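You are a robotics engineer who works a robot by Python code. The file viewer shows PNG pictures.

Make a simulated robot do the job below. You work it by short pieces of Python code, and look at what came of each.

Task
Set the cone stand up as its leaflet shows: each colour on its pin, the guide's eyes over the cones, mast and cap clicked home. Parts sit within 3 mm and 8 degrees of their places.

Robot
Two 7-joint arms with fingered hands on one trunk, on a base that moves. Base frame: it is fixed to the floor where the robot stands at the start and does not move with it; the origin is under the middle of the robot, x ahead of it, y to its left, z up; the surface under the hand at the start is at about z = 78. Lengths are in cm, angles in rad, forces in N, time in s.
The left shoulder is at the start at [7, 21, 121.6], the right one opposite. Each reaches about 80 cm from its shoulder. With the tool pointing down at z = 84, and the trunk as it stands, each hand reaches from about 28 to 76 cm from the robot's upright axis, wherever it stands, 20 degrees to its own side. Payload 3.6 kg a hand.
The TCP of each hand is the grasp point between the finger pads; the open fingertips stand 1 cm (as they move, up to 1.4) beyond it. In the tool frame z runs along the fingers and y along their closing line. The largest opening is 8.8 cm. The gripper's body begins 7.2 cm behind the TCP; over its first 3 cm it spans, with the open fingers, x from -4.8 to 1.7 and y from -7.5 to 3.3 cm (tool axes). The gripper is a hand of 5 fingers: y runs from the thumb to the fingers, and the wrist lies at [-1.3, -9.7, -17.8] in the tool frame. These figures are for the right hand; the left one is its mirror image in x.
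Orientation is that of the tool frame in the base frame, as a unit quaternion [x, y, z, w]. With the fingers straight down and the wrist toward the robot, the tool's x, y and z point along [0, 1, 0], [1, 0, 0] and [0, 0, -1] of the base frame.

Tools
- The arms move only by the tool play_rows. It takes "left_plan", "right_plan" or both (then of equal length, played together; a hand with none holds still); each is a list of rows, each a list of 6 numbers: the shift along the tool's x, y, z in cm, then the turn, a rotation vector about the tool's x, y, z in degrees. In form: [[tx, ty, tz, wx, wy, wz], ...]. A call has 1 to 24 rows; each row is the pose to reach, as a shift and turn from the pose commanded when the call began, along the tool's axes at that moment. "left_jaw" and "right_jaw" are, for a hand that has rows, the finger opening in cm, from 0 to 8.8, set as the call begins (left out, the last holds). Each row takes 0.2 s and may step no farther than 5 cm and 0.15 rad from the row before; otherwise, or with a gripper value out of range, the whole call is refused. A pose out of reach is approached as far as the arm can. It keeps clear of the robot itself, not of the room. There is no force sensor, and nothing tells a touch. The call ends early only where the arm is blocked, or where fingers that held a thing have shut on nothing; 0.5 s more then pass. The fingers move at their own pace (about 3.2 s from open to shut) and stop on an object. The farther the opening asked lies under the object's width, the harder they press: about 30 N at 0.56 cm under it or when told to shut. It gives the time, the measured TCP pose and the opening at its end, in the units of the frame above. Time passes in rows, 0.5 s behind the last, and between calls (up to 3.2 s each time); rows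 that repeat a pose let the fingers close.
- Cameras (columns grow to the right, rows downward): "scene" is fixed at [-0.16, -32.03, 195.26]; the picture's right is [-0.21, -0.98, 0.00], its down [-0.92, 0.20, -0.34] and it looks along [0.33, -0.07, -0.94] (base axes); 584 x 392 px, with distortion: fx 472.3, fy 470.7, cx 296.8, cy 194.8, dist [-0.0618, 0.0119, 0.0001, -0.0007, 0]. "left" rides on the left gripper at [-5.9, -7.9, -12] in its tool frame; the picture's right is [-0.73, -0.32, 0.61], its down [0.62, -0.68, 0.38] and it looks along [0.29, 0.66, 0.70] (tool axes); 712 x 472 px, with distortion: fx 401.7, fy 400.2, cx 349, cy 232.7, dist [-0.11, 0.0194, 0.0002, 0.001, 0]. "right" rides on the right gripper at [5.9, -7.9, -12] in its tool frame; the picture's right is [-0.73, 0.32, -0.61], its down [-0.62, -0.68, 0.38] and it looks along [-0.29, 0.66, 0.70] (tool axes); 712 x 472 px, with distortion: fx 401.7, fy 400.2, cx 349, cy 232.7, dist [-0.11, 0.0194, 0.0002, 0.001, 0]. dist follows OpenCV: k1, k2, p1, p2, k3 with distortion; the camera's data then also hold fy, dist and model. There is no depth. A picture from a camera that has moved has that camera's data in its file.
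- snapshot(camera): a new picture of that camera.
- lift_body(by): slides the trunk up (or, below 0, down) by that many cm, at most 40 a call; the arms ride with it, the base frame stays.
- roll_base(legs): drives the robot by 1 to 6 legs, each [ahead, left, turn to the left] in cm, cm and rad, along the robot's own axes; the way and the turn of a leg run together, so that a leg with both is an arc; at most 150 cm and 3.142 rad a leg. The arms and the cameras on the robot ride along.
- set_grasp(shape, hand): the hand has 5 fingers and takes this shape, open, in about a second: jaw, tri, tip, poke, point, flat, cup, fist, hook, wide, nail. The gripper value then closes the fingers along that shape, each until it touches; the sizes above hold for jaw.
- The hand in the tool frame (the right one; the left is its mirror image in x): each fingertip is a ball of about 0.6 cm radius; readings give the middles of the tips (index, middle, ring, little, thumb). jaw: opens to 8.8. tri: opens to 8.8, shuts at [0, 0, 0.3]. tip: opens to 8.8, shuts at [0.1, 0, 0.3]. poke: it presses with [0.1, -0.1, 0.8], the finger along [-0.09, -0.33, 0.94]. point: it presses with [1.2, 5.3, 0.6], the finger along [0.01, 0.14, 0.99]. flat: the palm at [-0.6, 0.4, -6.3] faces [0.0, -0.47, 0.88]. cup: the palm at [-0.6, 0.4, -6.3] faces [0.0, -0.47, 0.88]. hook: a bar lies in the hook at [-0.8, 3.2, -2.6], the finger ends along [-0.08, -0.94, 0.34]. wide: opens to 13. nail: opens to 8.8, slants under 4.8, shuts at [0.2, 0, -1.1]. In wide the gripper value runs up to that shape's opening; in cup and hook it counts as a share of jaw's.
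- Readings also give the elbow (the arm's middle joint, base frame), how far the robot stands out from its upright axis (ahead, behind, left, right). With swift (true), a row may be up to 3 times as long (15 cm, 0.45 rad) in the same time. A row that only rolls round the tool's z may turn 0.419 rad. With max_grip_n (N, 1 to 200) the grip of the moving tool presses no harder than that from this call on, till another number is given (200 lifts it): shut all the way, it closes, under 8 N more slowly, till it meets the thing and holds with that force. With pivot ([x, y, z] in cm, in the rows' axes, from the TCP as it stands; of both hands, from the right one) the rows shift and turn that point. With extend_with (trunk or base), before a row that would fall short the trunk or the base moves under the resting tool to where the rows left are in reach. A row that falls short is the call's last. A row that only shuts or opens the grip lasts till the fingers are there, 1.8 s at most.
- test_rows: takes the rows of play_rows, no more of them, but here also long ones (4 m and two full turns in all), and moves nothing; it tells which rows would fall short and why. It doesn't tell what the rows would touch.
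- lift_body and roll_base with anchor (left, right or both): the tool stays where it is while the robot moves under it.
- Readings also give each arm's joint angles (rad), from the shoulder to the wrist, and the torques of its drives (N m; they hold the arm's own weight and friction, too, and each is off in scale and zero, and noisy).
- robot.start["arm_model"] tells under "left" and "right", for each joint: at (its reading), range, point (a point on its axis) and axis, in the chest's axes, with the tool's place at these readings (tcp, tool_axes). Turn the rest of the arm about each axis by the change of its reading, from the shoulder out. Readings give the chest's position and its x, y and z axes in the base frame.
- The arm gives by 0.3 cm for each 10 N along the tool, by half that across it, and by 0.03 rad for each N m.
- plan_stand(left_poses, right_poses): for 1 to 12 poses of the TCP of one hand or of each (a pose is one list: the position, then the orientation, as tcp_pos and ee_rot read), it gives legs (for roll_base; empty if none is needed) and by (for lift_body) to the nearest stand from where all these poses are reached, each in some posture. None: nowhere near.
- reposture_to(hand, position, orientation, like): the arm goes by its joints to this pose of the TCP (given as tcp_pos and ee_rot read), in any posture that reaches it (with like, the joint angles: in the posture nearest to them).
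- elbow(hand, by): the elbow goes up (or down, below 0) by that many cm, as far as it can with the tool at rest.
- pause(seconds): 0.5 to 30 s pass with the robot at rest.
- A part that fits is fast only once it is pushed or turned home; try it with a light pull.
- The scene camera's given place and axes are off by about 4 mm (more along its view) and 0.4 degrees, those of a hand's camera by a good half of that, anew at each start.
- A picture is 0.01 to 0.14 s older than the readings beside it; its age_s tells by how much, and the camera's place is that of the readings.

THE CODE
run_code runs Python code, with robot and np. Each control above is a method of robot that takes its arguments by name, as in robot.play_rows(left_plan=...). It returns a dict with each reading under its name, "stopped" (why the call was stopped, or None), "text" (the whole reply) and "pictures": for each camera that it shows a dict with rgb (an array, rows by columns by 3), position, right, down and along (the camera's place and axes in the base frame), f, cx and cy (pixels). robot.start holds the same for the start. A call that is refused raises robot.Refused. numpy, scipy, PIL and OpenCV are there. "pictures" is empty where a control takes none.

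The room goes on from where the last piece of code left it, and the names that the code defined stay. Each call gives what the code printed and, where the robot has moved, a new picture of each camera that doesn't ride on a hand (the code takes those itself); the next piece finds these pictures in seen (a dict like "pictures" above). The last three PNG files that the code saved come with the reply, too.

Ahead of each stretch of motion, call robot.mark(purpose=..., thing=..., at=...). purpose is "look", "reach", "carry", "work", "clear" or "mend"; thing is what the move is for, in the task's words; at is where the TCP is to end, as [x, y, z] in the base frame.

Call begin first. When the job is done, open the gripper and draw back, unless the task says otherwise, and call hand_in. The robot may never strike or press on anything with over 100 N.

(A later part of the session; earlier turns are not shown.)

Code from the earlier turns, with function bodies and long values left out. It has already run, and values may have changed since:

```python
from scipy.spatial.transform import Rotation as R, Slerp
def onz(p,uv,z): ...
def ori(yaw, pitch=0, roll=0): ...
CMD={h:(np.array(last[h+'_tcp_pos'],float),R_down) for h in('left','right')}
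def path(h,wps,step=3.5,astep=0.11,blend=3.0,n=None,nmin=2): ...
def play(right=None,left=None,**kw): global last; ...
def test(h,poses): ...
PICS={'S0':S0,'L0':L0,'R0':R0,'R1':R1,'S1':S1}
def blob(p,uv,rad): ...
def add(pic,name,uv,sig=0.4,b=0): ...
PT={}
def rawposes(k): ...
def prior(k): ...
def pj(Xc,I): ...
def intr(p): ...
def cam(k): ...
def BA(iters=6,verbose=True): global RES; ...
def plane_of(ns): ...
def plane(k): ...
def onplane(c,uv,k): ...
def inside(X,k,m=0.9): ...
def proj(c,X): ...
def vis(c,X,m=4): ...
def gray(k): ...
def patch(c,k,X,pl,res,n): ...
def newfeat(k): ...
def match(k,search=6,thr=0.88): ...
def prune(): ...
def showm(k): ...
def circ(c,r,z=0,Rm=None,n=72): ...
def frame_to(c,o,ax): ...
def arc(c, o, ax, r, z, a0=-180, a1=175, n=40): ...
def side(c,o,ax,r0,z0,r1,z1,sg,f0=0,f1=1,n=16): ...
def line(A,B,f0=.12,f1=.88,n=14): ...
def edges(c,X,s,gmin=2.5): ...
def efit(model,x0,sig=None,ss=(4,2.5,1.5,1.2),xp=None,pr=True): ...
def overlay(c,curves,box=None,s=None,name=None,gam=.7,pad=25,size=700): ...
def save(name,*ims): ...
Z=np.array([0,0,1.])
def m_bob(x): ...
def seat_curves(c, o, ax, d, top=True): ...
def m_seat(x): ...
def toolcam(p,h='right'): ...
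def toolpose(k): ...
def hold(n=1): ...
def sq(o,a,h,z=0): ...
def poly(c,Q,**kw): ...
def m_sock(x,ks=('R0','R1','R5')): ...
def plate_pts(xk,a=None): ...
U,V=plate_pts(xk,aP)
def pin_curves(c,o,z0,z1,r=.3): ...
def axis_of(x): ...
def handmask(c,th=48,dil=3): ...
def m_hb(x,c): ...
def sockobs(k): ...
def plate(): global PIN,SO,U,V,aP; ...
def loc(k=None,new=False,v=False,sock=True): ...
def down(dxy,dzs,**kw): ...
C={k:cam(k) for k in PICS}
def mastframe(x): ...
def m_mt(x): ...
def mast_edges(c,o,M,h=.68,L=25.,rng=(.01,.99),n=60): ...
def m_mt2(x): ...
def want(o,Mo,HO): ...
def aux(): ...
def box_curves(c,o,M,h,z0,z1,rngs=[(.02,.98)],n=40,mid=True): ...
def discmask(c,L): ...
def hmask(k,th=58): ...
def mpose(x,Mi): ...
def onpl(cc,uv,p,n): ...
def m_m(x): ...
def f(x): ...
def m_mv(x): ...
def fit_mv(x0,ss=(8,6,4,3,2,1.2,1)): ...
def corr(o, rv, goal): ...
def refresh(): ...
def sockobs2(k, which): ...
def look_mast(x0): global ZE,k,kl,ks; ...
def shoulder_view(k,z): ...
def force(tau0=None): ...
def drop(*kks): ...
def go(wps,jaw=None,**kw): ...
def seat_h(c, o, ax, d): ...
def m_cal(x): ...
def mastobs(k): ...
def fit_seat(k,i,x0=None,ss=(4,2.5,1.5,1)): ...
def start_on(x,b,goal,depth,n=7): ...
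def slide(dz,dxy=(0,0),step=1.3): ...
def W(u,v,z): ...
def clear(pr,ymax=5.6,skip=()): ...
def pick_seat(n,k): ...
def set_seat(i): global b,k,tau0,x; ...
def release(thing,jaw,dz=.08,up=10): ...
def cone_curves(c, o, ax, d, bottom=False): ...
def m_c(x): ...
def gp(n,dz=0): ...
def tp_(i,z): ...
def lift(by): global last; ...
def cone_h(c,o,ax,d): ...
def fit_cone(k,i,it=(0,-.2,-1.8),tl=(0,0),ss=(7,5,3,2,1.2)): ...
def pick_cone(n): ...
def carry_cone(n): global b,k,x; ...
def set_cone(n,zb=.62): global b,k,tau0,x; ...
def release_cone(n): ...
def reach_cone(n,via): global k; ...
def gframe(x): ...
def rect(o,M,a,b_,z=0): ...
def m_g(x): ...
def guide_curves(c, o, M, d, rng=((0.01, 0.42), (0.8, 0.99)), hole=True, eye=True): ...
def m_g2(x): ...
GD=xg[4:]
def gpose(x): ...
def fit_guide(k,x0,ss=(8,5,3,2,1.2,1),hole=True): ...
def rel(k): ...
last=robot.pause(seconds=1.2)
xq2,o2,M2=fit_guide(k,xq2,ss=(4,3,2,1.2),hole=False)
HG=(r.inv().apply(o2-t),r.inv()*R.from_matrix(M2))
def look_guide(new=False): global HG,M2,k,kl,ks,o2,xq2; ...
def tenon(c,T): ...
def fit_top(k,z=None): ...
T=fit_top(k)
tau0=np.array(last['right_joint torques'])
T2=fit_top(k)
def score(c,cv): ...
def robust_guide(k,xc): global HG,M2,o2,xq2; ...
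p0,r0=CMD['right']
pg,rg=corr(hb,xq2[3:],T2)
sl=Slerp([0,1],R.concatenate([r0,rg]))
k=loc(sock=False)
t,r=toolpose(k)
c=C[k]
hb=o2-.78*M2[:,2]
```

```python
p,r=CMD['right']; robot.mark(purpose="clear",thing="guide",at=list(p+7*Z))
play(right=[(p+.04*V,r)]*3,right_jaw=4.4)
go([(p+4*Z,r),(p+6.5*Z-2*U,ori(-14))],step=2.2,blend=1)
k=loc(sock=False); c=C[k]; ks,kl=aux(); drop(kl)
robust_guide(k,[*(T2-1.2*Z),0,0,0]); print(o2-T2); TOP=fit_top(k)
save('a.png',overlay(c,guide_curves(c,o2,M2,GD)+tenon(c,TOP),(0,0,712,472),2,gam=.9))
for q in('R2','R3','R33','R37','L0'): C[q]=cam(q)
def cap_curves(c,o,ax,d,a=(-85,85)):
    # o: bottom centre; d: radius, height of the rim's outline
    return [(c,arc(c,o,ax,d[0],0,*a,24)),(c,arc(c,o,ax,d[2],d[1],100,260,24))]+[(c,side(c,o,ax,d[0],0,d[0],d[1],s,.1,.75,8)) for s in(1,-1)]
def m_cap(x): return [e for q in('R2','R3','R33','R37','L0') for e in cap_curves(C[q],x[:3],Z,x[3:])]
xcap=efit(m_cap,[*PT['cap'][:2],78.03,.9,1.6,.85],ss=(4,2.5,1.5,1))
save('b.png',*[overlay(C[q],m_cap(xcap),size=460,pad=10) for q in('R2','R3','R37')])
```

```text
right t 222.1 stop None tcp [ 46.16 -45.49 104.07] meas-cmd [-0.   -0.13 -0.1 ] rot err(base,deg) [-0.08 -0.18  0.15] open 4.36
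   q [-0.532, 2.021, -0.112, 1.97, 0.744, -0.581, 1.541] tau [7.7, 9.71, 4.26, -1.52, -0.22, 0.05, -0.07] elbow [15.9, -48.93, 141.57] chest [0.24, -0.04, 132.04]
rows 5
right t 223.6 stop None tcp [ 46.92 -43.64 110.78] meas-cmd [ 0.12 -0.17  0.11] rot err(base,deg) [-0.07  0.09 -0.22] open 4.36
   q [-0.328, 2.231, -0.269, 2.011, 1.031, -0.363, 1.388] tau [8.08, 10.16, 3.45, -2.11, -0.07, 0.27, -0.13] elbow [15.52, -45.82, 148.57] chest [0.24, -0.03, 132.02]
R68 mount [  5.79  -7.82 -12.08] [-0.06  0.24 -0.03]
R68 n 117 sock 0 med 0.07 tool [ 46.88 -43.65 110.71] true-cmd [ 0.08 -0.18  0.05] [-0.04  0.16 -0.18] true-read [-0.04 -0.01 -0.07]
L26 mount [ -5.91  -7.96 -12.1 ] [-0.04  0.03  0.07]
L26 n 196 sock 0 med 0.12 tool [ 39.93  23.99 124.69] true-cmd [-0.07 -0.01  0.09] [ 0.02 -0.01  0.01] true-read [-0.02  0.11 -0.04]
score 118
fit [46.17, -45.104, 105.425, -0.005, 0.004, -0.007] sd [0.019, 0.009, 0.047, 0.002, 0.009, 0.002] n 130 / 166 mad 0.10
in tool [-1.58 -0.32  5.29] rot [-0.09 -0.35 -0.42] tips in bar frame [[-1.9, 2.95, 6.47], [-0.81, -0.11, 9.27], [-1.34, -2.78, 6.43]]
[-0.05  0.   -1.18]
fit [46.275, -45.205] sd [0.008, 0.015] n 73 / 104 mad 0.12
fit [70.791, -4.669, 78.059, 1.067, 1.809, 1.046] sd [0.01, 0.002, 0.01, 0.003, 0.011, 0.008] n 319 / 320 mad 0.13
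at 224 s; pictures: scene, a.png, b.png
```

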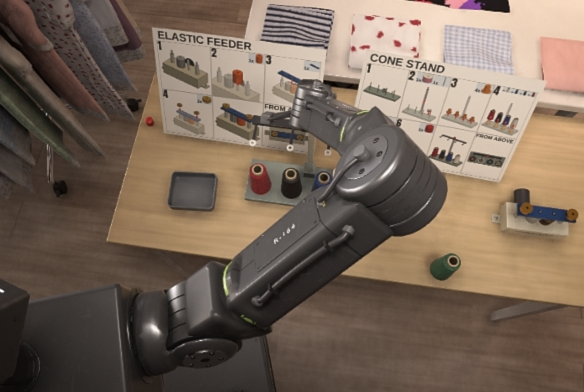

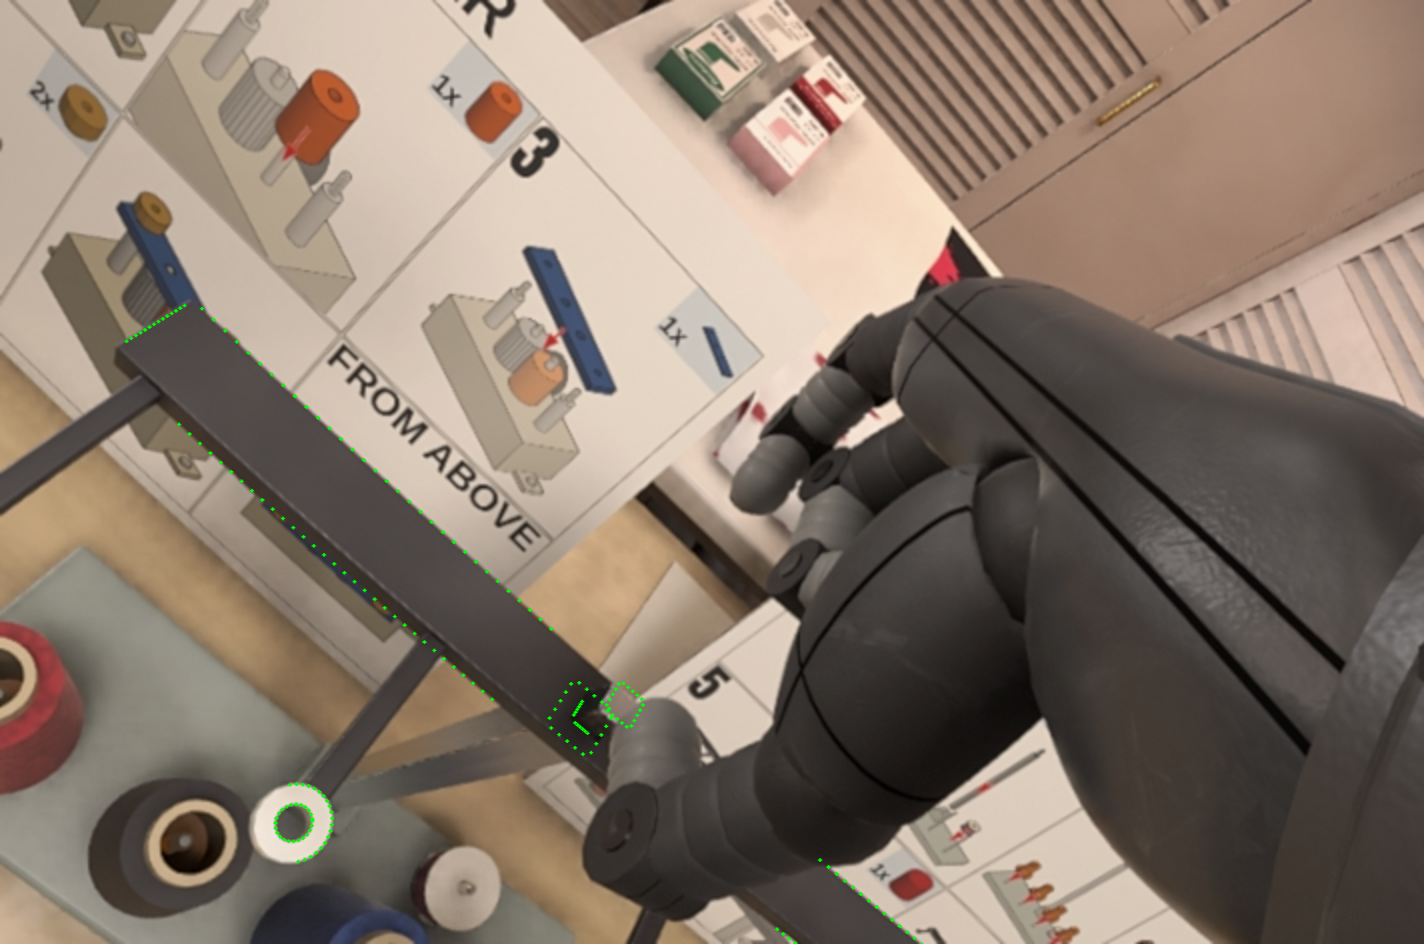

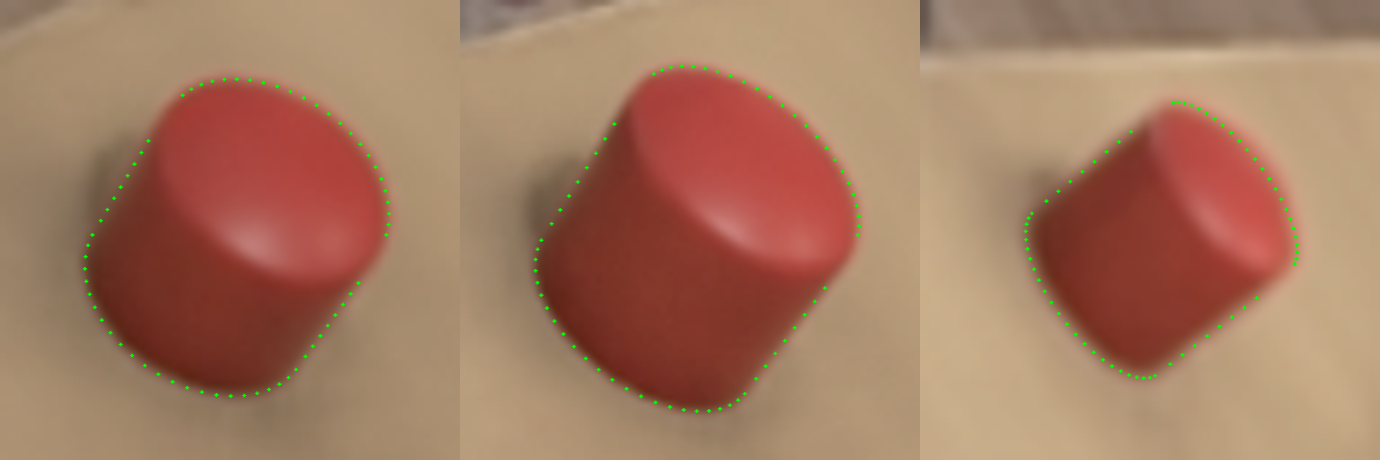

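```python
TOP=T2.copy(); CY=10; CP=np.r_[xcap[:2],79.42]
w=[(W(-20,-2,110.5),ori(-2)),(np.r_[CP[:2],99.5],ori(CY))]
pr=path('right',w,step=4,blend=4); print(len(pr)); test('right',pr+[(CP+16*Z,ori(CY))])
w2=[(W(-10,-10,109.5),ori(-8)),(W(-22,-8,107),ori(-2)),(np.r_[CP[:2],99.5],ori(CY))]
pr=path('right',w2,step=4,blend=4); print(len(pr)); test('right',pr+[(CP+16*Z,ori(CY))])
```

```text
14
every row is in reach
right fingertips at the last pose, as now bent (base frame): [[73.6, -4.3, 96.5], [70.6, -5.5, 99.4], [70.6, -7.0, 100.0], [70.7, -8.0, 100.6], [67.9, -5.2, 96.5]]
16
every row is in reach
right fingertips at the last pose, as now bent (base frame): [[73.6, -4.3, 96.5], [70.6, -5.5, 99.4], [70.6, -7.0, 100.0], [70.7, -8.0, 100.6], [67.9, -5.2, 96.5]]
at 224 s; pictures: scene
```

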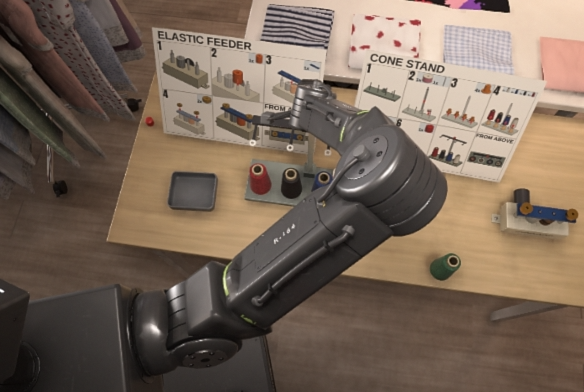

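```python
print(CMD['right'][0], CP, CY)
print(last['text'])
p=robot.snapshot(camera='scene')['pictures']['scene']
from PIL import Image
Image.fromarray(p['rgb']).resize((1168,784),Image.LANCZOS).save('s.png')
```

```text
[ 46.8  -43.47 110.67] [70.79 -4.67 79.42] 10
clock: 223.6
left_tcp_pos: [39.95, 23.88, 124.73]
left_ee_rot: [0.958, 0.126, 0.034, 0.257]
left_opening: 8.78
left_shape: jaw
left_fingertips: [[-0.53, 4.93, 0.17], [0.91, 4.96, 0.24], [2.32, 5.01, -0.06], [3.6, 4.78, -1.63], [0.01, -4.99, 0.04]]
left_joint angles: [1.785, 1.588, -1.67, 2.063, 2.608, -0.953, -1.122]
left_joint torques: [5.3, -0.15, 4.16, 1.14, 0.5, 0.27, 0.32]
left_elbow: [9.28, 51.81, 132.06]
right_tcp_pos: [46.92, -43.64, 110.78]
right_ee_rot: [0.789, 0.614, -0.001, 0.0]
right_opening: 4.36
right_shape: nail
right_fingertips: [[0.03, 2.81, -1.17], [-0.72, -0.35, -3.97], [-2.11, -0.64, -4.61], [-3.07, -0.68, -5.22], [0.08, -2.95, -1.13]]
right_joint angles: [-0.328, 2.231, -0.269, 2.011, 1.031, -0.363, 1.388]
right_joint torques: [8.08, 10.16, 3.45, -2.11, -0.07, 0.27, -0.13]
right_elbow: [15.52, -45.82, 148.57]
right joints allow a turn about the tool's z of: [2.094, -1.92]
trunk travel left (down, up): [-85.5, 8.5]
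robot x, y, heading: [0.05, 0.09, 0.001]
stands out: [52.7, 26.7, 58.0, 52.8]
chest position: [0.24, -0.03, 132.02]
chest axes: [[1.0, 0.0, -0.0017], [0.0, 1.0, 0.0], [0.0017, 0.0, 1.0]]
at 224 s; pictures: s.png
```

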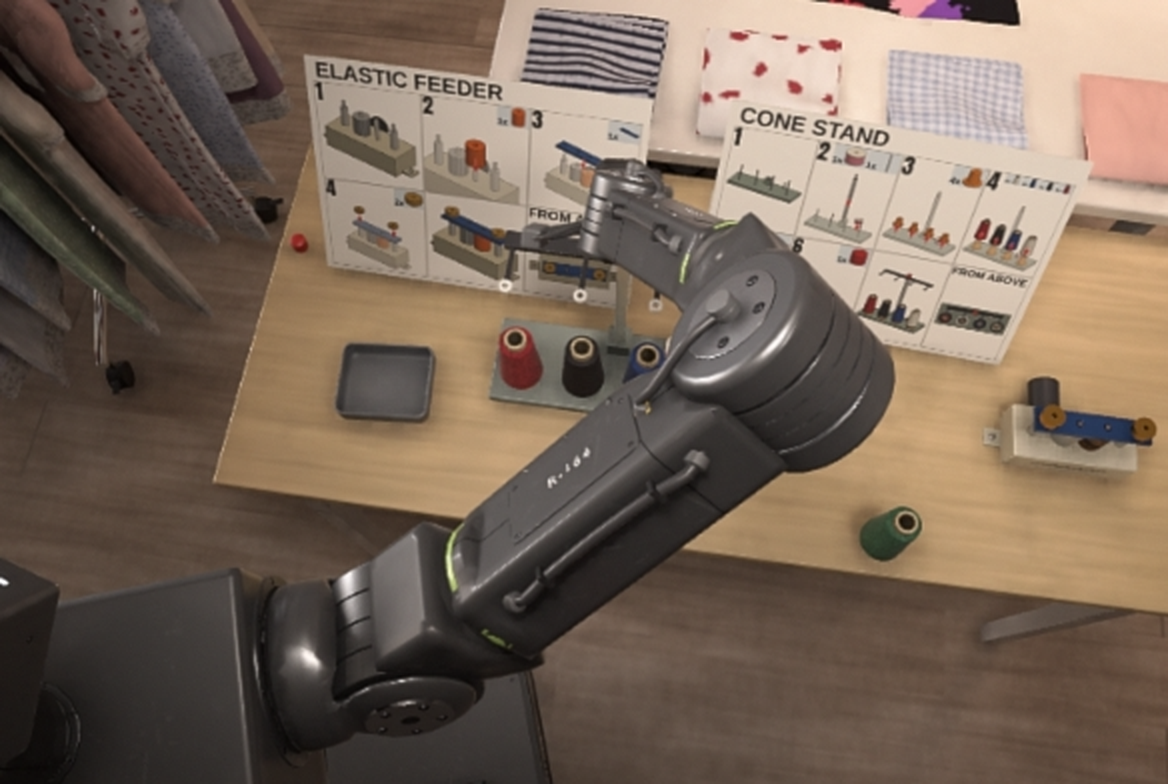

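```python
robot.mark(purpose="reach",thing="cap",at=list(CP))
w=[(W(-20,-2,110.5),ori(-2)),(np.r_[CP[:2],99.5],ori(CY))]
go(w,step=4,blend=4)
last=robot.set_grasp(shape='tri',hand='right')
print(last['text'])
k=loc(sock=False,new=True); ks,kl=aux()
Image.fromarray(C[k]['rgb'].astype(np.uint8)).save('r.png')
Image.fromarray(C[ks]['rgb'].astype(np.uint8)).resize((1168,784),Image.LANCZOS).save('s.png')
Image.fromarray(C[kl]['rgb'].astype(np.uint8)).save('l.png')
```

```text
rows 14
right t 229.1 stop None tcp [70.86 -4.73 99.45] meas-cmd [ 0.07 -0.06 -0.05] rot err(base,deg) [ 0.    0.   -0.02] open 4.36
   q [1.236, 0.131, -1.377, 0.761, 0.885, -0.862, 0.6] tau [16.01, -0.74, 3.38, 1.09, -0.21, 0.58, -0.06] elbow [36.3, -22.29, 122.13] chest [0.44, 0.02, 131.91]
clock: 230.0
left_tcp_pos: [40.07, 24.1, 124.64]
left_ee_rot: [0.958, 0.126, 0.034, 0.257]
left_opening: 8.78
left_shape: jaw
left_fingertips: [[-0.53, 4.93, 0.17], [0.91, 4.96, 0.24], [2.32, 5.01, -0.06], [3.6, 4.78, -1.63], [0.01, -4.99, 0.04]]
left_joint angles: [2.07, 1.592, -1.95, 2.068, 2.599, -0.955, -1.112]
left_joint torques: [4.63, -3.18, 4.11, 1.04, 0.5, 0.22, 0.36]
left_elbow: [9.26, 51.84, 132.07]
right_tcp_pos: [70.89, -4.71, 99.42]
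right_ee_rot: [0.643, 0.766, 0.001, 0.0]
right_opening: 7.84
right_shape: tri
right_fingertips: [[0.52, 4.69, 0.23], [-0.85, 4.57, 0.43], [-2.11, -0.64, -4.61], [-3.07, -0.68, -5.22], [0.12, -4.88, 0.16]]
right_joint angles: [1.236, 0.133, -1.377, 0.763, 0.881, -0.86, 0.602]
right_joint torques: [16.5, 0.08, 3.65, 1.39, -0.17, 0.51, -0.06]
right_elbow: [36.3, -22.29, 122.13]
trunk travel left (down, up): [-85.5, 8.5]
robot x, y, heading: [0.05, 0.09, 0.001]
stands out: [77.3, 26.7, 58.3, 29.3]
chest position: [0.46, 0.06, 131.91]
chest axes: [[1.0, 0.0, -0.0028], [0.0, 1.0, -0.0014], [0.0028, 0.0014, 1.0]]
R69 mount [  6.05  -7.84 -12.02] [0.06 0.1  0.14]
R69 n 8 sock 0 med 0.14 tool [70.91 -4.62 99.42] true-cmd [ 0.11  0.05 -0.08] [ 0.09 -0.05 -0.08] true-read [0.02 0.09 0.  ]
L27 mount [ -6.14  -7.94 -11.96] [0.03 0.12 0.04]
L27 n 188 sock 0 med 0.11 tool [ 39.96  24.09 124.62] true-cmd [-0.04  0.09  0.02] [-0.05 -0.03  0.  ] true-read [-0.11 -0.01 -0.02]
at 230 s; pictures: scene, r.png, s.png, l.png
```

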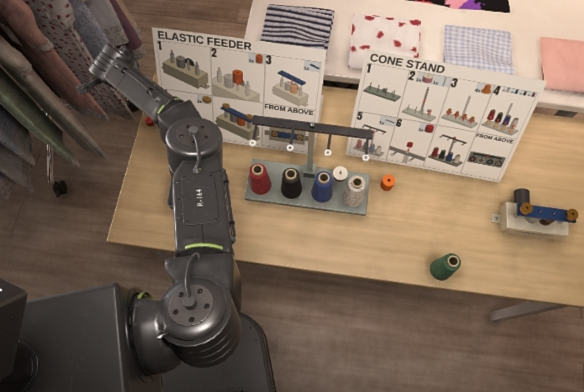

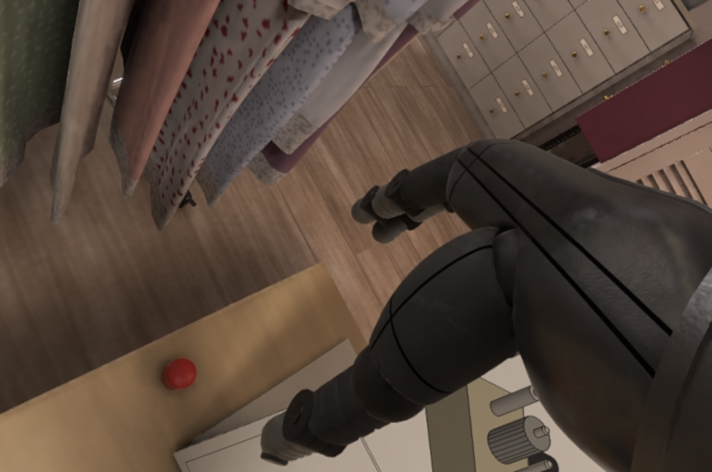

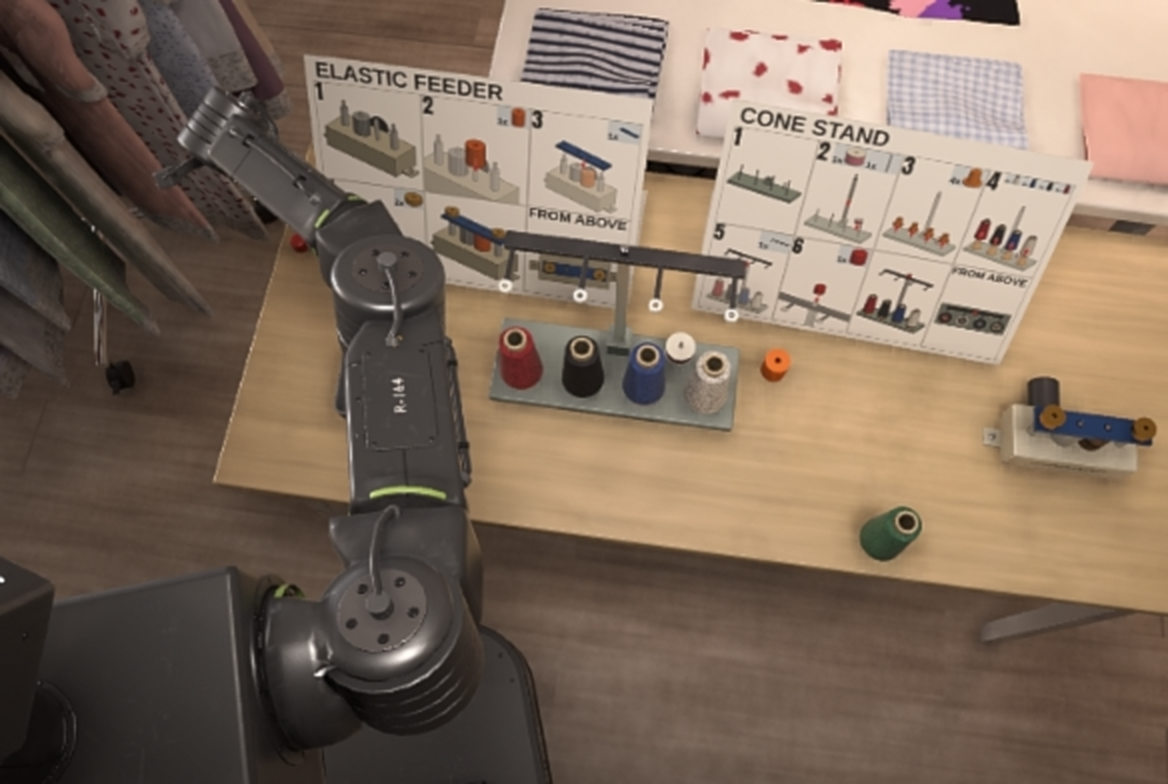

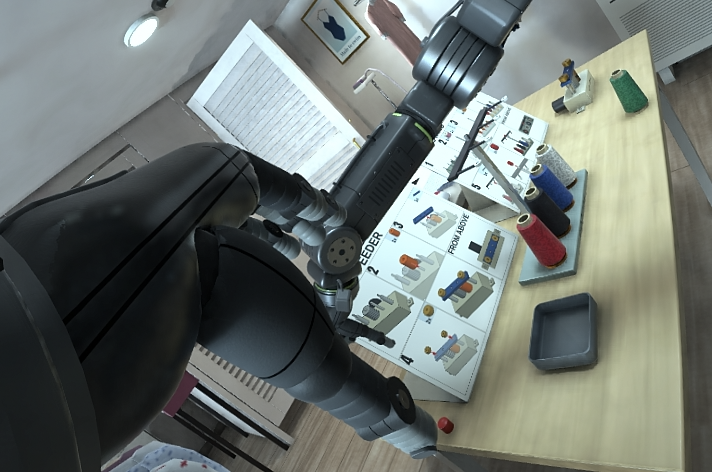

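```python
def capmodel(cs):
    return lambda x: sum([cap_curves(c,x[:3],Z,x[3:6]) for c in cs],[])
print(xcap)
c=C[k]
a1=overlay(c,capmodel([c])(xcap),size=500); a2=overlay(C[kl],capmodel([C[kl]])(xcap),size=500)
save('a.png',a1,a2)
print('corner R',onz(c,(175,452),78.3),'S',onz(C[ks],(327/2,266/2),78.3),'L',onz(C[kl],(467,403),78.3))
print('wedge back corner R',onz(c,(349,339),78.03))
for z in (90,92,94,96,98,100): print(z,onz(C[ks],(304/2,56/2),z))
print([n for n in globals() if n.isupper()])
```

```text
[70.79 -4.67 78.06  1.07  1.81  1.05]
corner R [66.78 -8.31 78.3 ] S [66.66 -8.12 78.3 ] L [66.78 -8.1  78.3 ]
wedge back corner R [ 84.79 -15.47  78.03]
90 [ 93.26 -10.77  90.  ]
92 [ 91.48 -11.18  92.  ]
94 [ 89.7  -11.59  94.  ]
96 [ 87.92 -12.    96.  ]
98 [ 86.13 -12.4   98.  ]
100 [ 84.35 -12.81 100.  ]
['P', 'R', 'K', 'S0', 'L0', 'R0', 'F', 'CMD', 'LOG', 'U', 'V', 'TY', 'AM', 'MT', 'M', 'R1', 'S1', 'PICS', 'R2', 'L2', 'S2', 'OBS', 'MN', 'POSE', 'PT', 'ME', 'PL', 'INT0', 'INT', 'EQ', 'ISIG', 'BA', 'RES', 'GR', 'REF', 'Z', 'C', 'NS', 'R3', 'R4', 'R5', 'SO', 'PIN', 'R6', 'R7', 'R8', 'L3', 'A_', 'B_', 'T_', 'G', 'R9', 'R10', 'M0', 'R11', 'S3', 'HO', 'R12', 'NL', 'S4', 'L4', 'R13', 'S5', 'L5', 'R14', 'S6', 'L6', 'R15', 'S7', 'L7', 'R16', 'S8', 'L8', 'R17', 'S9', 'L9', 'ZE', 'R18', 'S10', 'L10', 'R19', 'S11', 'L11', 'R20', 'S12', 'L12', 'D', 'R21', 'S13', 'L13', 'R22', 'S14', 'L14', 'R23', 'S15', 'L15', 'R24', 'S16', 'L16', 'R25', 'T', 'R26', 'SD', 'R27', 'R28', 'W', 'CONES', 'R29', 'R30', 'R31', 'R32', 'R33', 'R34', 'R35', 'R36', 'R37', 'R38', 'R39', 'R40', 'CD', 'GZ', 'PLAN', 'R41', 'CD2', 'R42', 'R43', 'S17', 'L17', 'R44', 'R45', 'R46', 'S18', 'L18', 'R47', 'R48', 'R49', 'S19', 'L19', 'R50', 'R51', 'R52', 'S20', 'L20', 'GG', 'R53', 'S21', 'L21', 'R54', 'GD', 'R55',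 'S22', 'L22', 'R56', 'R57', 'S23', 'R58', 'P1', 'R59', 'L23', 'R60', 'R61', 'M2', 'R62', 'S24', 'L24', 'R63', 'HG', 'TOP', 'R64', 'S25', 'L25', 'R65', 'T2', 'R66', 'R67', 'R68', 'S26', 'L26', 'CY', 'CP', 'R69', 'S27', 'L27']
at 230 s; pictures: a.png
```

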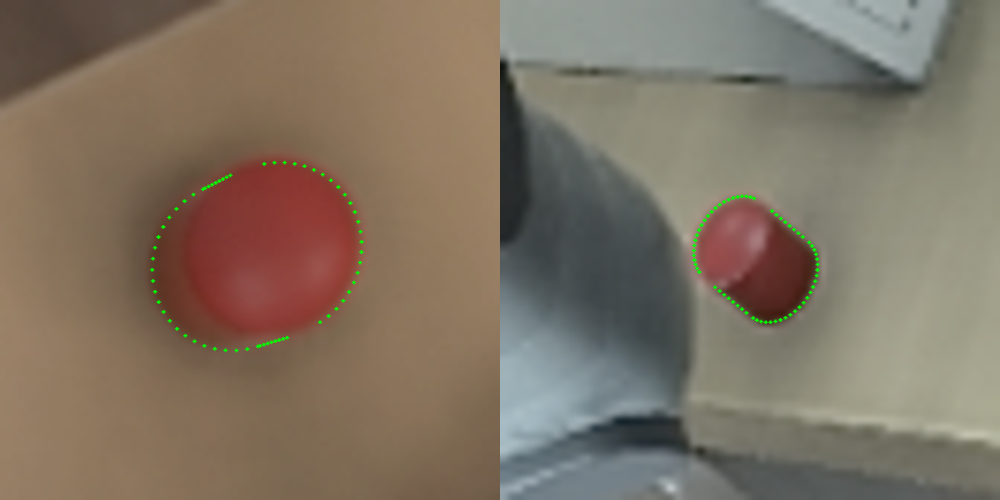

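```python
pts=np.array([np.array(v)[:3] for v in PT.values()]) if isinstance(PT,dict) else np.array(PT)
print(pts.shape)
m=(pts[:,0]>52)&(pts[:,0]<90)&(pts[:,1]<-8)&(pts[:,1]>-45)&(pts[:,2]>78.5)&(pts[:,2]<104)
Q=pts[m]; print(len(Q))
for it in range(5):
    cq=Q.mean(0); nq=np.linalg.svd(Q-cq)[2][2]; d=(Q-cq)@nq; Q=Q[np.abs(d)<max(.15,2*d.std())]
nq*=np.sign(nq[2]); print(len(Q),cq,nq,'tilt',np.degrees(np.arccos(nq[2])),'yaw',np.degrees(np.arctan2(-nq[1],-nq[0])))
def onpl(c,uv):
    a=onz(c,uv,78); b=onz(c,uv,90); t=((cq-a)@nq)/((b-a)@nq); return a+t*(b-a)
LA=onpl(C[ks],(327/2,266/2)); LB=onpl(C[ks],(304/2,56/2)); LC=onpl(C[ks],(655/2,99/2)); print(LA,LB,LC)
```

```text
(421, 3)
191
189 [ 65.81 -27.66  89.51] [-0.81  0.31  0.5 ] tilt 59.9860059031654 yaw -21.220537801868648
[66.55 -8.16 78.48] [ 80.45 -13.7  104.38] [ 65.34 -53.05 104.65]
at 230 s; pictures: none, as the robot has not moved
```

```python
lift(-16)
k=loc(sock=False,new=True); ks,kl=aux()
c=C[k]
Image.fromarray(C[k]['rgb'].astype(np.uint8)).save('r.png')
Image.fromarray(C[kl]['rgb'].astype(np.uint8)).save('l.png')
a1=overlay(c,capmodel([c])(xcap),size=600,name='a.png')
print(test('right',[(CP,ori(CY))]))
```

```text
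left t 232.7 stop None tcp [ 40.    24.02 108.74] meas-cmd [0.   0.02 0.14] rot err(base,deg) [-0.02 -0.14  0.02] open 8.78
   q [2.238, 1.593, -2.114, 2.066, 2.594, -0.958, -1.108] tau [4.26, -4.46, 4.33, 0.67, 0.52, 0.15, 0.34] elbow [9.51, 51.63, 115.94] chest [0.31, 0.16, 115.93]
right t 232.7 stop None tcp [70.99 -4.63 83.33] meas-cmd [ 0.2   0.04 -0.17] rot err(base,deg) [ 0.09 -0.07 -0.02] open 8.77
   q [1.234, 0.129, -1.372, 0.757, 0.88, -0.86, 0.599] tau [16.49, 0.31, 3.8, 1.41, -0.22, 0.52, -0.08] elbow [36.27, -22.38, 106.11] chest [0.31, 0.16, 115.93]
R70 mount [  5.8   -7.87 -12.05] [-0.13  0.05  0.18]
R70 n 1 sock 0 med 0.00 tool [71.02 -4.7  83.37] true-cmd [ 0.23 -0.03 -0.13] [ 0.04 -0.14 -0.11] true-read [ 0.03 -0.07  0.04]
L28 mount [ -5.86  -8.13 -12.06] [-0.06  0.05  0.07]
L28 n 85 sock 0 med 0.13 tool [ 39.98  24.14 108.7 ] true-cmd [-0.02  0.14  0.1 ] [-0.05 -0.1   0.02] true-read [-0.02  0.12 -0.04]
every row is in reach
right fingertips at the last pose, as now bent (base frame): [[75.5, -3.2, 79.1], [75.8, -4.6, 79.0], [70.6, -6.9, 83.9], [70.6, -7.9, 84.5], [65.9, -5.6, 79.2]]
None
at 233 s; pictures: scene, r.png, l.png, a.png
```

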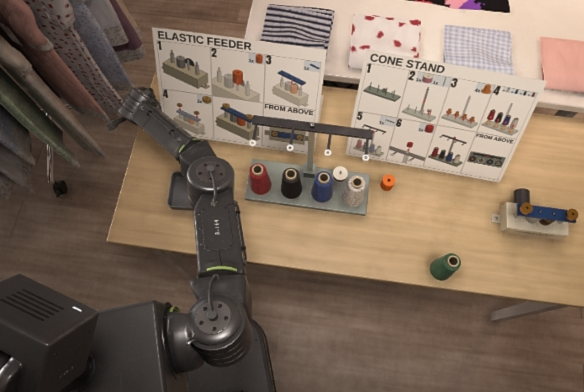

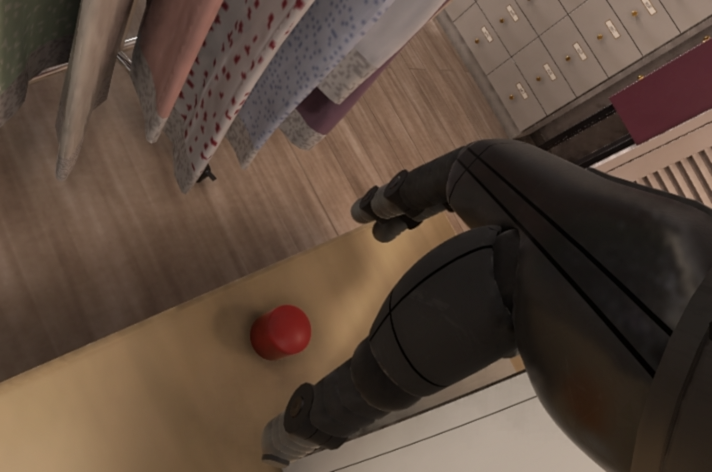

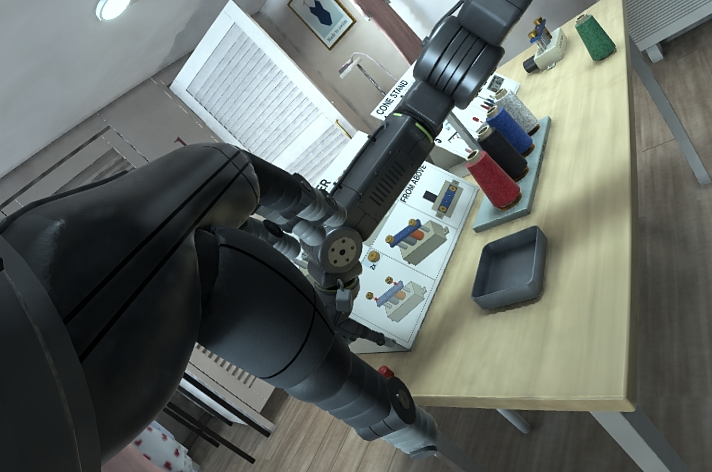

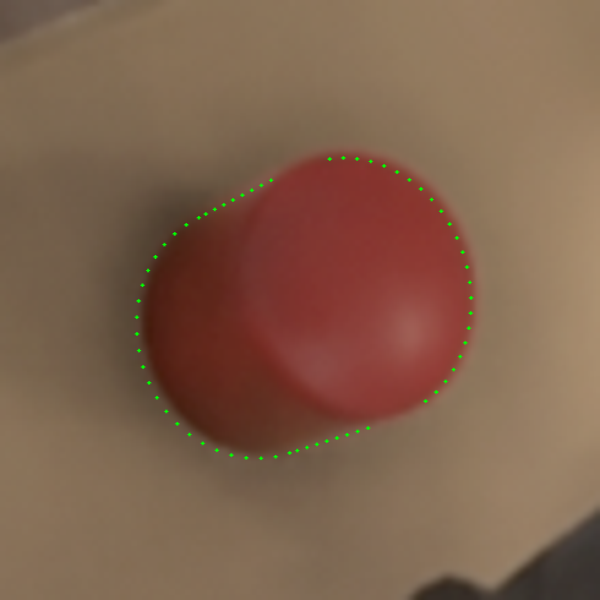

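```python
xc2=efit(capmodel([C[k]]),xcap,[.5,.5,.03,.05,.1,.05])
xc3=efit(capmodel([C[k],C['L27']]),xcap,[.5,.5,.03,.05,.1,.05])
r_=ori(CY); off=r_.apply([-0.1,-0.12,0])
CPc=np.r_[xc2[:2],79.42]-off-np.array([0.15,-0.02,-0.1]); print(CPc)
go([(CPc,r_)],jaw=3.6,step=0.9)
k=loc(sock=False)
c=C[k]; xc4=efit(capmodel([c]),xc2,[.5,.5,.03,.02,.05,.02])
t,r=toolpose(k); print('cap bottom in tool',r.inv().apply(xc4[:3]-t)); print(last['right_fingertips'])
Image.fromarray(C[k]['rgb'].astype(np.uint8)).save('r.png'); overlay(c,capmodel([c])(xc4),size=600,name='a.png',pad=60);
```

```text
fit [70.821, -4.667, 78.059, 1.045, 1.835, 1.058] sd [0.018, 0.009, 0.03, 0.007, 0.028, 0.012] n 64 / 64 mad 0.13
fit [70.852, -4.68, 78.012, 1.055, 1.812, 1.069] sd [0.014, 0.008, 0.023, 0.006, 0.025, 0.011] n 123 / 128 mad 0.13
[70.77 -4.53 79.52]
rows 6
right t 235.2 stop None tcp [70.92 -4.59 79.43] meas-cmd [ 0.15 -0.06 -0.09] rot err(base,deg) [ 0.09 -0.07 -0.02] open 3.59
   q [1.178, 0.059, -1.365, 0.606, 0.873, -0.761, 0.545] tau [16.11, -0.16, 2.78, 1.43, -0.18, 0.45, -0.05] elbow [35.6, -20.11, 104.82] chest [0.27, 0.16, 115.96]
R71 mount [  5.83  -7.95 -12.13] [-0.03  0.12  0.2 ]
R71 n 1 sock 0 med 0.00 tool [70.89 -4.64 79.5 ] true-cmd [ 0.12 -0.12 -0.02] [ 0.07 -0.09 -0.12] true-read [-0.03 -0.05  0.07]
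fit [70.821, -4.684, 78.059, 1.045, 1.821, 1.063] sd [0.021, 0.011, 0.029, 0.006, 0.019, 0.011] n 63 / 64 mad 0.09
cap bottom in tool [-0.03 -0.08  1.44]
[[0.73, 2.41, 0.25], [-0.69, 2.41, 0.46], [-2.11, -0.64, -4.61], [-3.07, -0.68, -5.22], [-0.03, -2.4, 0.14]]
at 235 s; pictures: scene, r.png, a.png
```

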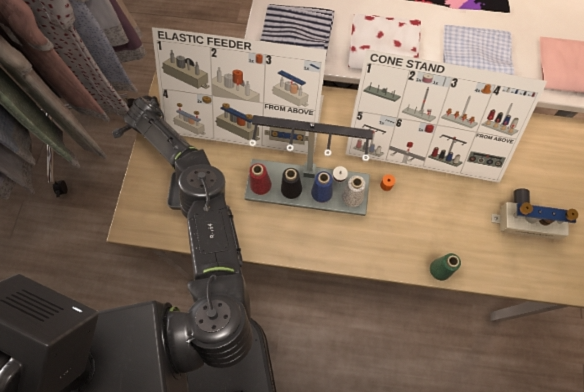

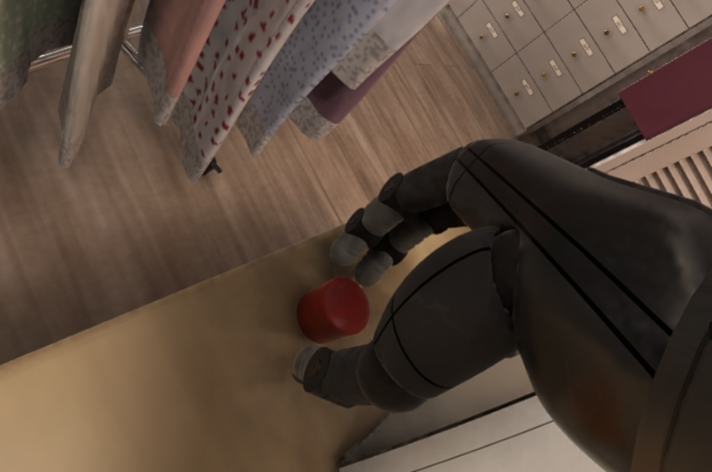

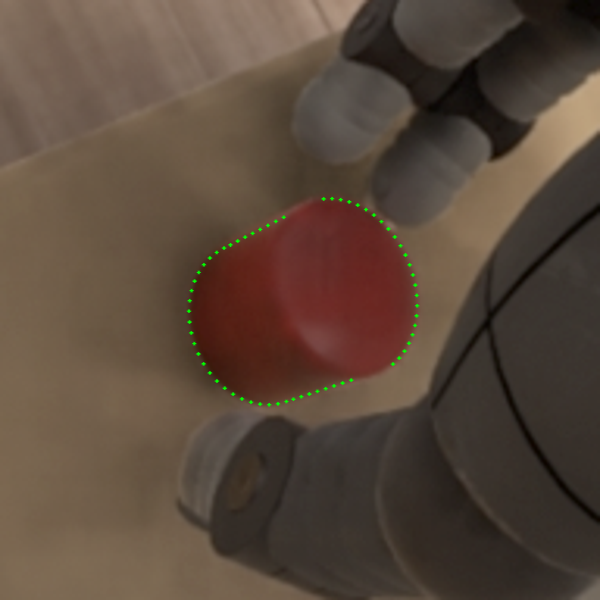

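```python
p,r=CMD['right']; play(right=[(p-.08*Z,r)],right_jaw=0,max_grip_n=9)
print(last['right_opening'],last['right_fingertips'])
def capfit(k,x0=None,sig=(.5,.5,.3,.15,.15)):
    c=C[k]; t,r=toolpose(k)
    def mod(x):
        ax=r.apply(np.array([x[3],x[4],-1])/np.linalg.norm([x[3],x[4],1])); o=t+r.apply(x[:3])
        return cap_curves(c,o,ax,xc4[3:6])
    x=efit(mod,x0,sig); ax=r.apply(np.array([x[3],x[4],-1])/np.linalg.norm([x[3],x[4],1])); o=t+r.apply(x[:3])
    print('cap bottom',o,'axis tilt deg',np.degrees(ax[:2])); return x,o,ax,mod(x)
k=loc(sock=False); xh,o_,ax_,cv=capfit(k,[-.03,-.08,1.36,0,0])
overlay(C[k],cv,size=700,name='a.png',pad=70); print(PICS[k]['rd']['right_opening'],PICS[k]['rd']['right_fingertips'])
```

```text
right t 237.2 stop None tcp [70.86 -4.62 79.35] meas-cmd [ 0.09 -0.09 -0.09] rot err(base,deg) [ 0.09 -0.07 -0.02] open 1.44
   q [1.178, 0.054, -1.363, 0.593, 0.876, -0.756, 0.536] tau [16.14, -0.45, 2.87, 1.36, -0.13, 0.48, -0.07] elbow [35.71, -19.85, 104.62] chest [0.27, 0.17, 115.96]
1.44 [[0.7, 1.18, 0.29], [-0.76, 1.32, 0.32], [-2.14, -0.63, -5.02], [-2.99, -0.65, -5.65], [0.06, -1.52, 0.29]]
R72 mount [  5.97  -7.82 -12.13] [-0.01  0.08  0.14]
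R72 n 1 sock 0 med 0.00 tool [70.89 -4.6  79.42] true-cmd [ 0.12 -0.07 -0.02] [ 0.05 -0.08 -0.09] true-read [0.03 0.02 0.07]
fit [-0.024, -0.104, 1.115, 0.08, -0.13] sd [0.027, 0.045, 0.095, 0.025, 0.03] n 40 / 64 mad 0.14
cap bottom [70.79 -4.64 78.31] axis tilt deg [-8.1   3.16]
1.44 [[0.7, 1.18, 0.29], [-0.76, 1.32, 0.32], [-2.14, -0.63, -5.02], [-2.99, -0.65, -5.65], [0.06, -1.52, 0.29]]
at 237 s; pictures: scene, a.png
```

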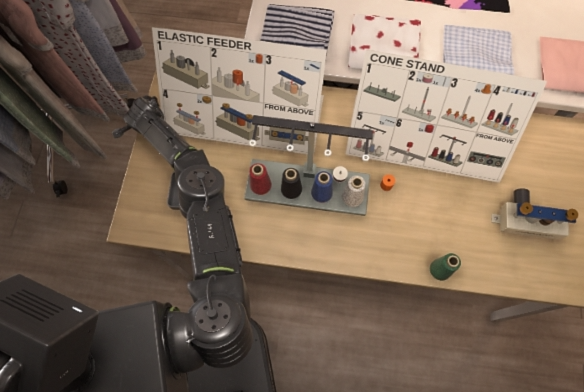

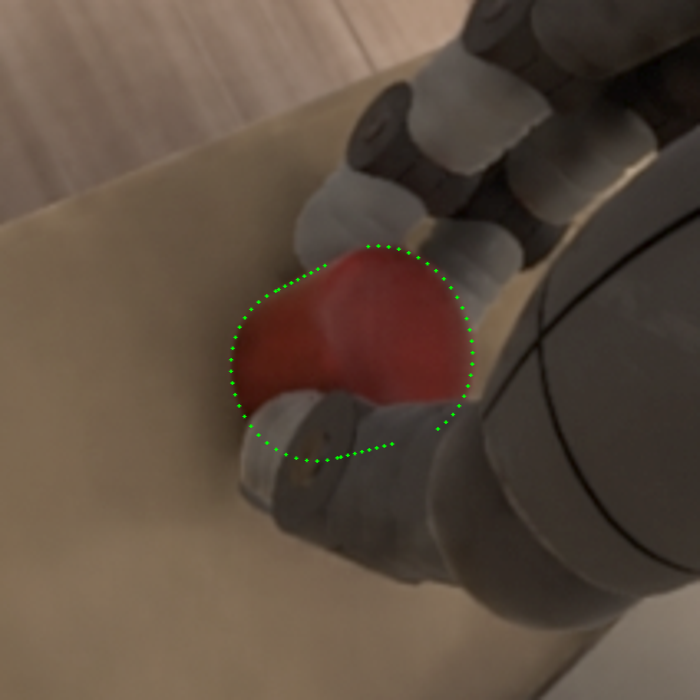

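```python
c=C[k]; t,r=toolpose(k)
def full(c,o,ax,d): return [(c,arc(c,o,ax,d[0],0,-90,90,18)),(c,arc(c,o,ax,d[2],d[1],0,360,36))]
x0_,o0_,ax0_,cv0=capfit(k,[-.03,-.08,1.36,0,0],(.5,.5,.03,.001,.001))
uv=proj(c,o_+.9*ax_); box=(int(uv[0])-55,int(uv[1])-55,int(uv[0])+55,int(uv[1])+55)
a1=overlay(c,full(c,o_,ax_,xc4[3:6]),box=box,size=550,gam=.55); a2=overlay(c,full(c,o0_,ax0_,xc4[3:6]),box=box,size=550,gam=.55)
def enh(c,box,size=550):
    a=c['rgb'][box[1]:box[3],box[0]:box[2]].astype(float); a=(a-np.percentile(a,.5))/(np.percentile(a,99.5)-np.percentile(a,.5))
    return np.array(Image.fromarray((255*np.clip(a,0,1)**.7).astype(np.uint8)).resize((size,size),Image.BICUBIC))
save('a.png',a1,a2); save('b.png',enh(c,box),enh(C['R71'],box))
```

```text
fit [-0.088, -0.056, 1.363, 0.0, -0.0] sd [0.011, 0.017, 0.022, 0.001, 0.001] n 38 / 64 mad 0.19
cap bottom [70.85 -4.69 78.06] axis tilt deg [-0.08 -0.05]
at 237 s; pictures: a.png, b.png
```

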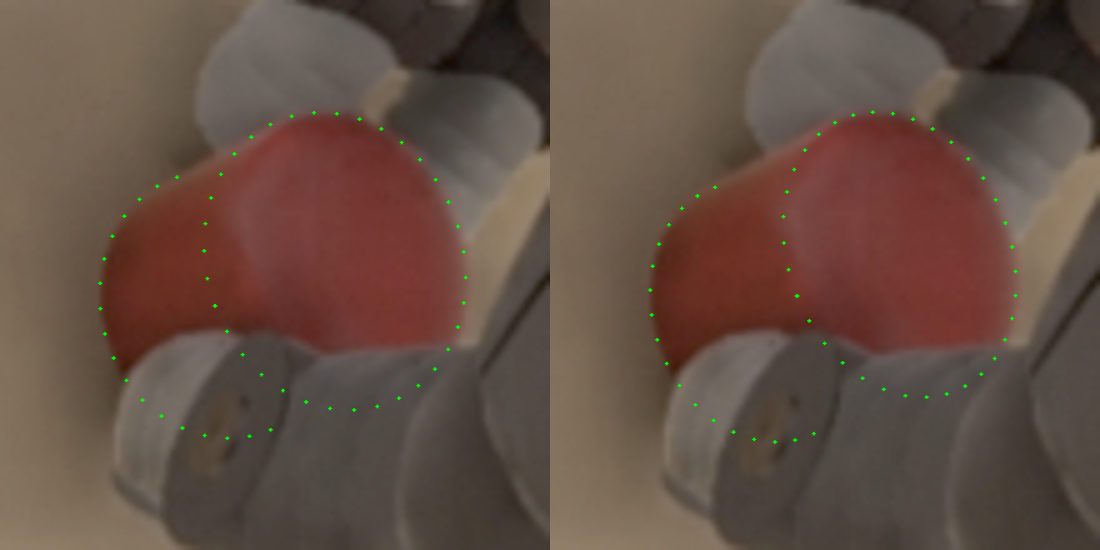

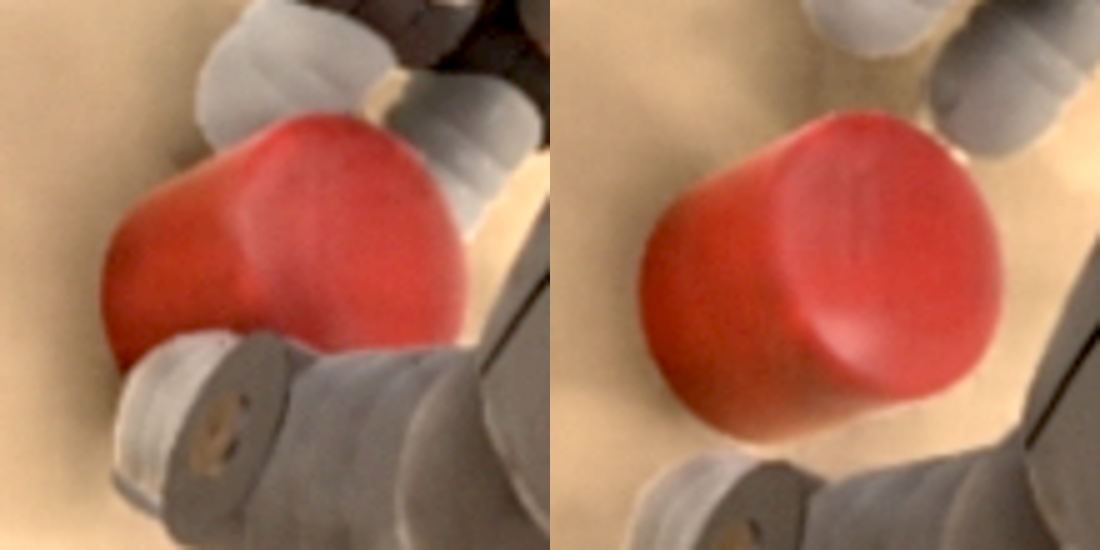

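```python
xh=x0_.copy()
robot.mark(purpose="carry",thing="cap",at=list(TOP+0.2*Z))
p,r=CMD['right']; go([(p+5*Z,r)],step=1.2)
lift(16)
print(last['right_opening'],last['right_fingertips'])
k=loc(sock=False); xh1,o_,ax_,cv=capfit(k,xh,(.5,.5,.03,.001,.001))
overlay(C[k],full(C[k],o_,ax_,xc4[3:6]),box=box,size=550,gam=.55,name='a.png')
for yw in (10,-5,-20):
    w=[(W(-22,-1,112.0),ori((CY+yw)/2)),(np.r_[TOP[:2]+[-.0,2],111.8],ori(yw)),(np.r_[TOP[:2]+[.04,.1],109.6],ori(yw),.4)]
    pr=path('right',w,step=3.5,blend=2.5); print(yw,len(pr)); test('right',pr)
```

```text
rows 6
right t 238.9 stop None tcp [70.84 -4.53 84.31] meas-cmd [ 0.07 -0.   -0.13] rot err(base,deg) [ 0.09 -0.07 -0.02] open 1.59
   q [1.234, 0.14, -1.342, 0.789, 0.857, -0.892, 0.602] tau [16.83, -0.25, 3.87, 1.67, -0.11, 0.43, -0.1] elbow [36.47, -22.42, 106.53] chest [0.27, 0.15, 115.96]
left t 241.3 stop None tcp [ 40.02  24.11 124.55] meas-cmd [ 0.02  0.11 -0.05] rot err(base,deg) [-0.17 -0.05  0.  ] open 8.78
   q [2.299, 1.595, -2.182, 2.068, 2.592, -0.955, -1.112] tau [5.51, -5.03, 4.18, 1.4, 0.46, 0.25, 0.38] elbow [9.66, 51.81, 131.89] chest [0.39, 0.26, 132.11]
right t 241.3 stop None tcp [ 70.8   -4.56 100.19] meas-cmd [ 0.03 -0.03 -0.25] rot err(base,deg) [-0.09  0.07 -0.02] open 1.54
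   q [1.241, 0.141, -1.367, 0.792, 0.874, -0.888, 0.611] tau [16.96, 0.29, 3.87, 1.43, -0.23, 0.42, -0.04] elbow [36.26, -22.54, 122.61] chest [0.39, 0.26, 132.11]
1.54 [[0.66, 1.07, 0.3], [-0.66, 1.36, 0.28], [-2.16, -0.41, -5.47], [-3.12, -0.51, -5.92], [-0.07, -1.49, 0.22]]
R73 mount [  5.95  -7.91 -12.17] [-0.09  0.07  0.04]
R73 n 11 sock 0 med 0.08 tool [ 70.76  -4.54 100.31] true-cmd [-0.01 -0.01 -0.13] [-0.13  0.05 -0.04] true-read [-0.04  0.02  0.12]
fit [-0.122, -0.028, 1.347, -0.0, -0.0] sd [0.01, 0.017, 0.023, 0.001, 0.001] n 44 / 64 mad 0.17
cap bottom [70.75 -4.66 98.96] axis tilt deg [0.05 0.13]
10 18
every row is in reach
right fingertips at the last pose, as now bent (base frame): [[47.2, -44.2, 109.2], [47.6, -45.5, 109.2], [46.2, -47.2, 115.0], [46.3, -48.2, 115.4], [44.7, -45.3, 109.3]]
-5 18
every row is in reach
right fingertips at the last pose, as now bent (base frame): [[47.4, -44.5, 109.2], [47.4, -45.9, 109.2], [45.6, -47.1, 115.0], [45.4, -48.1, 115.4], [44.7, -44.9, 109.3]]
-20 18
every row is in reach
right fingertips at the last pose, as now bent (base frame): [[47.5, -44.8, 109.2], [47.2, -46.2, 109.2], [45.1, -46.9, 115.0], [44.7, -47.8, 115.4], [44.8, -44.5, 109.3]]
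at 241 s; pictures: scene, a.png
```

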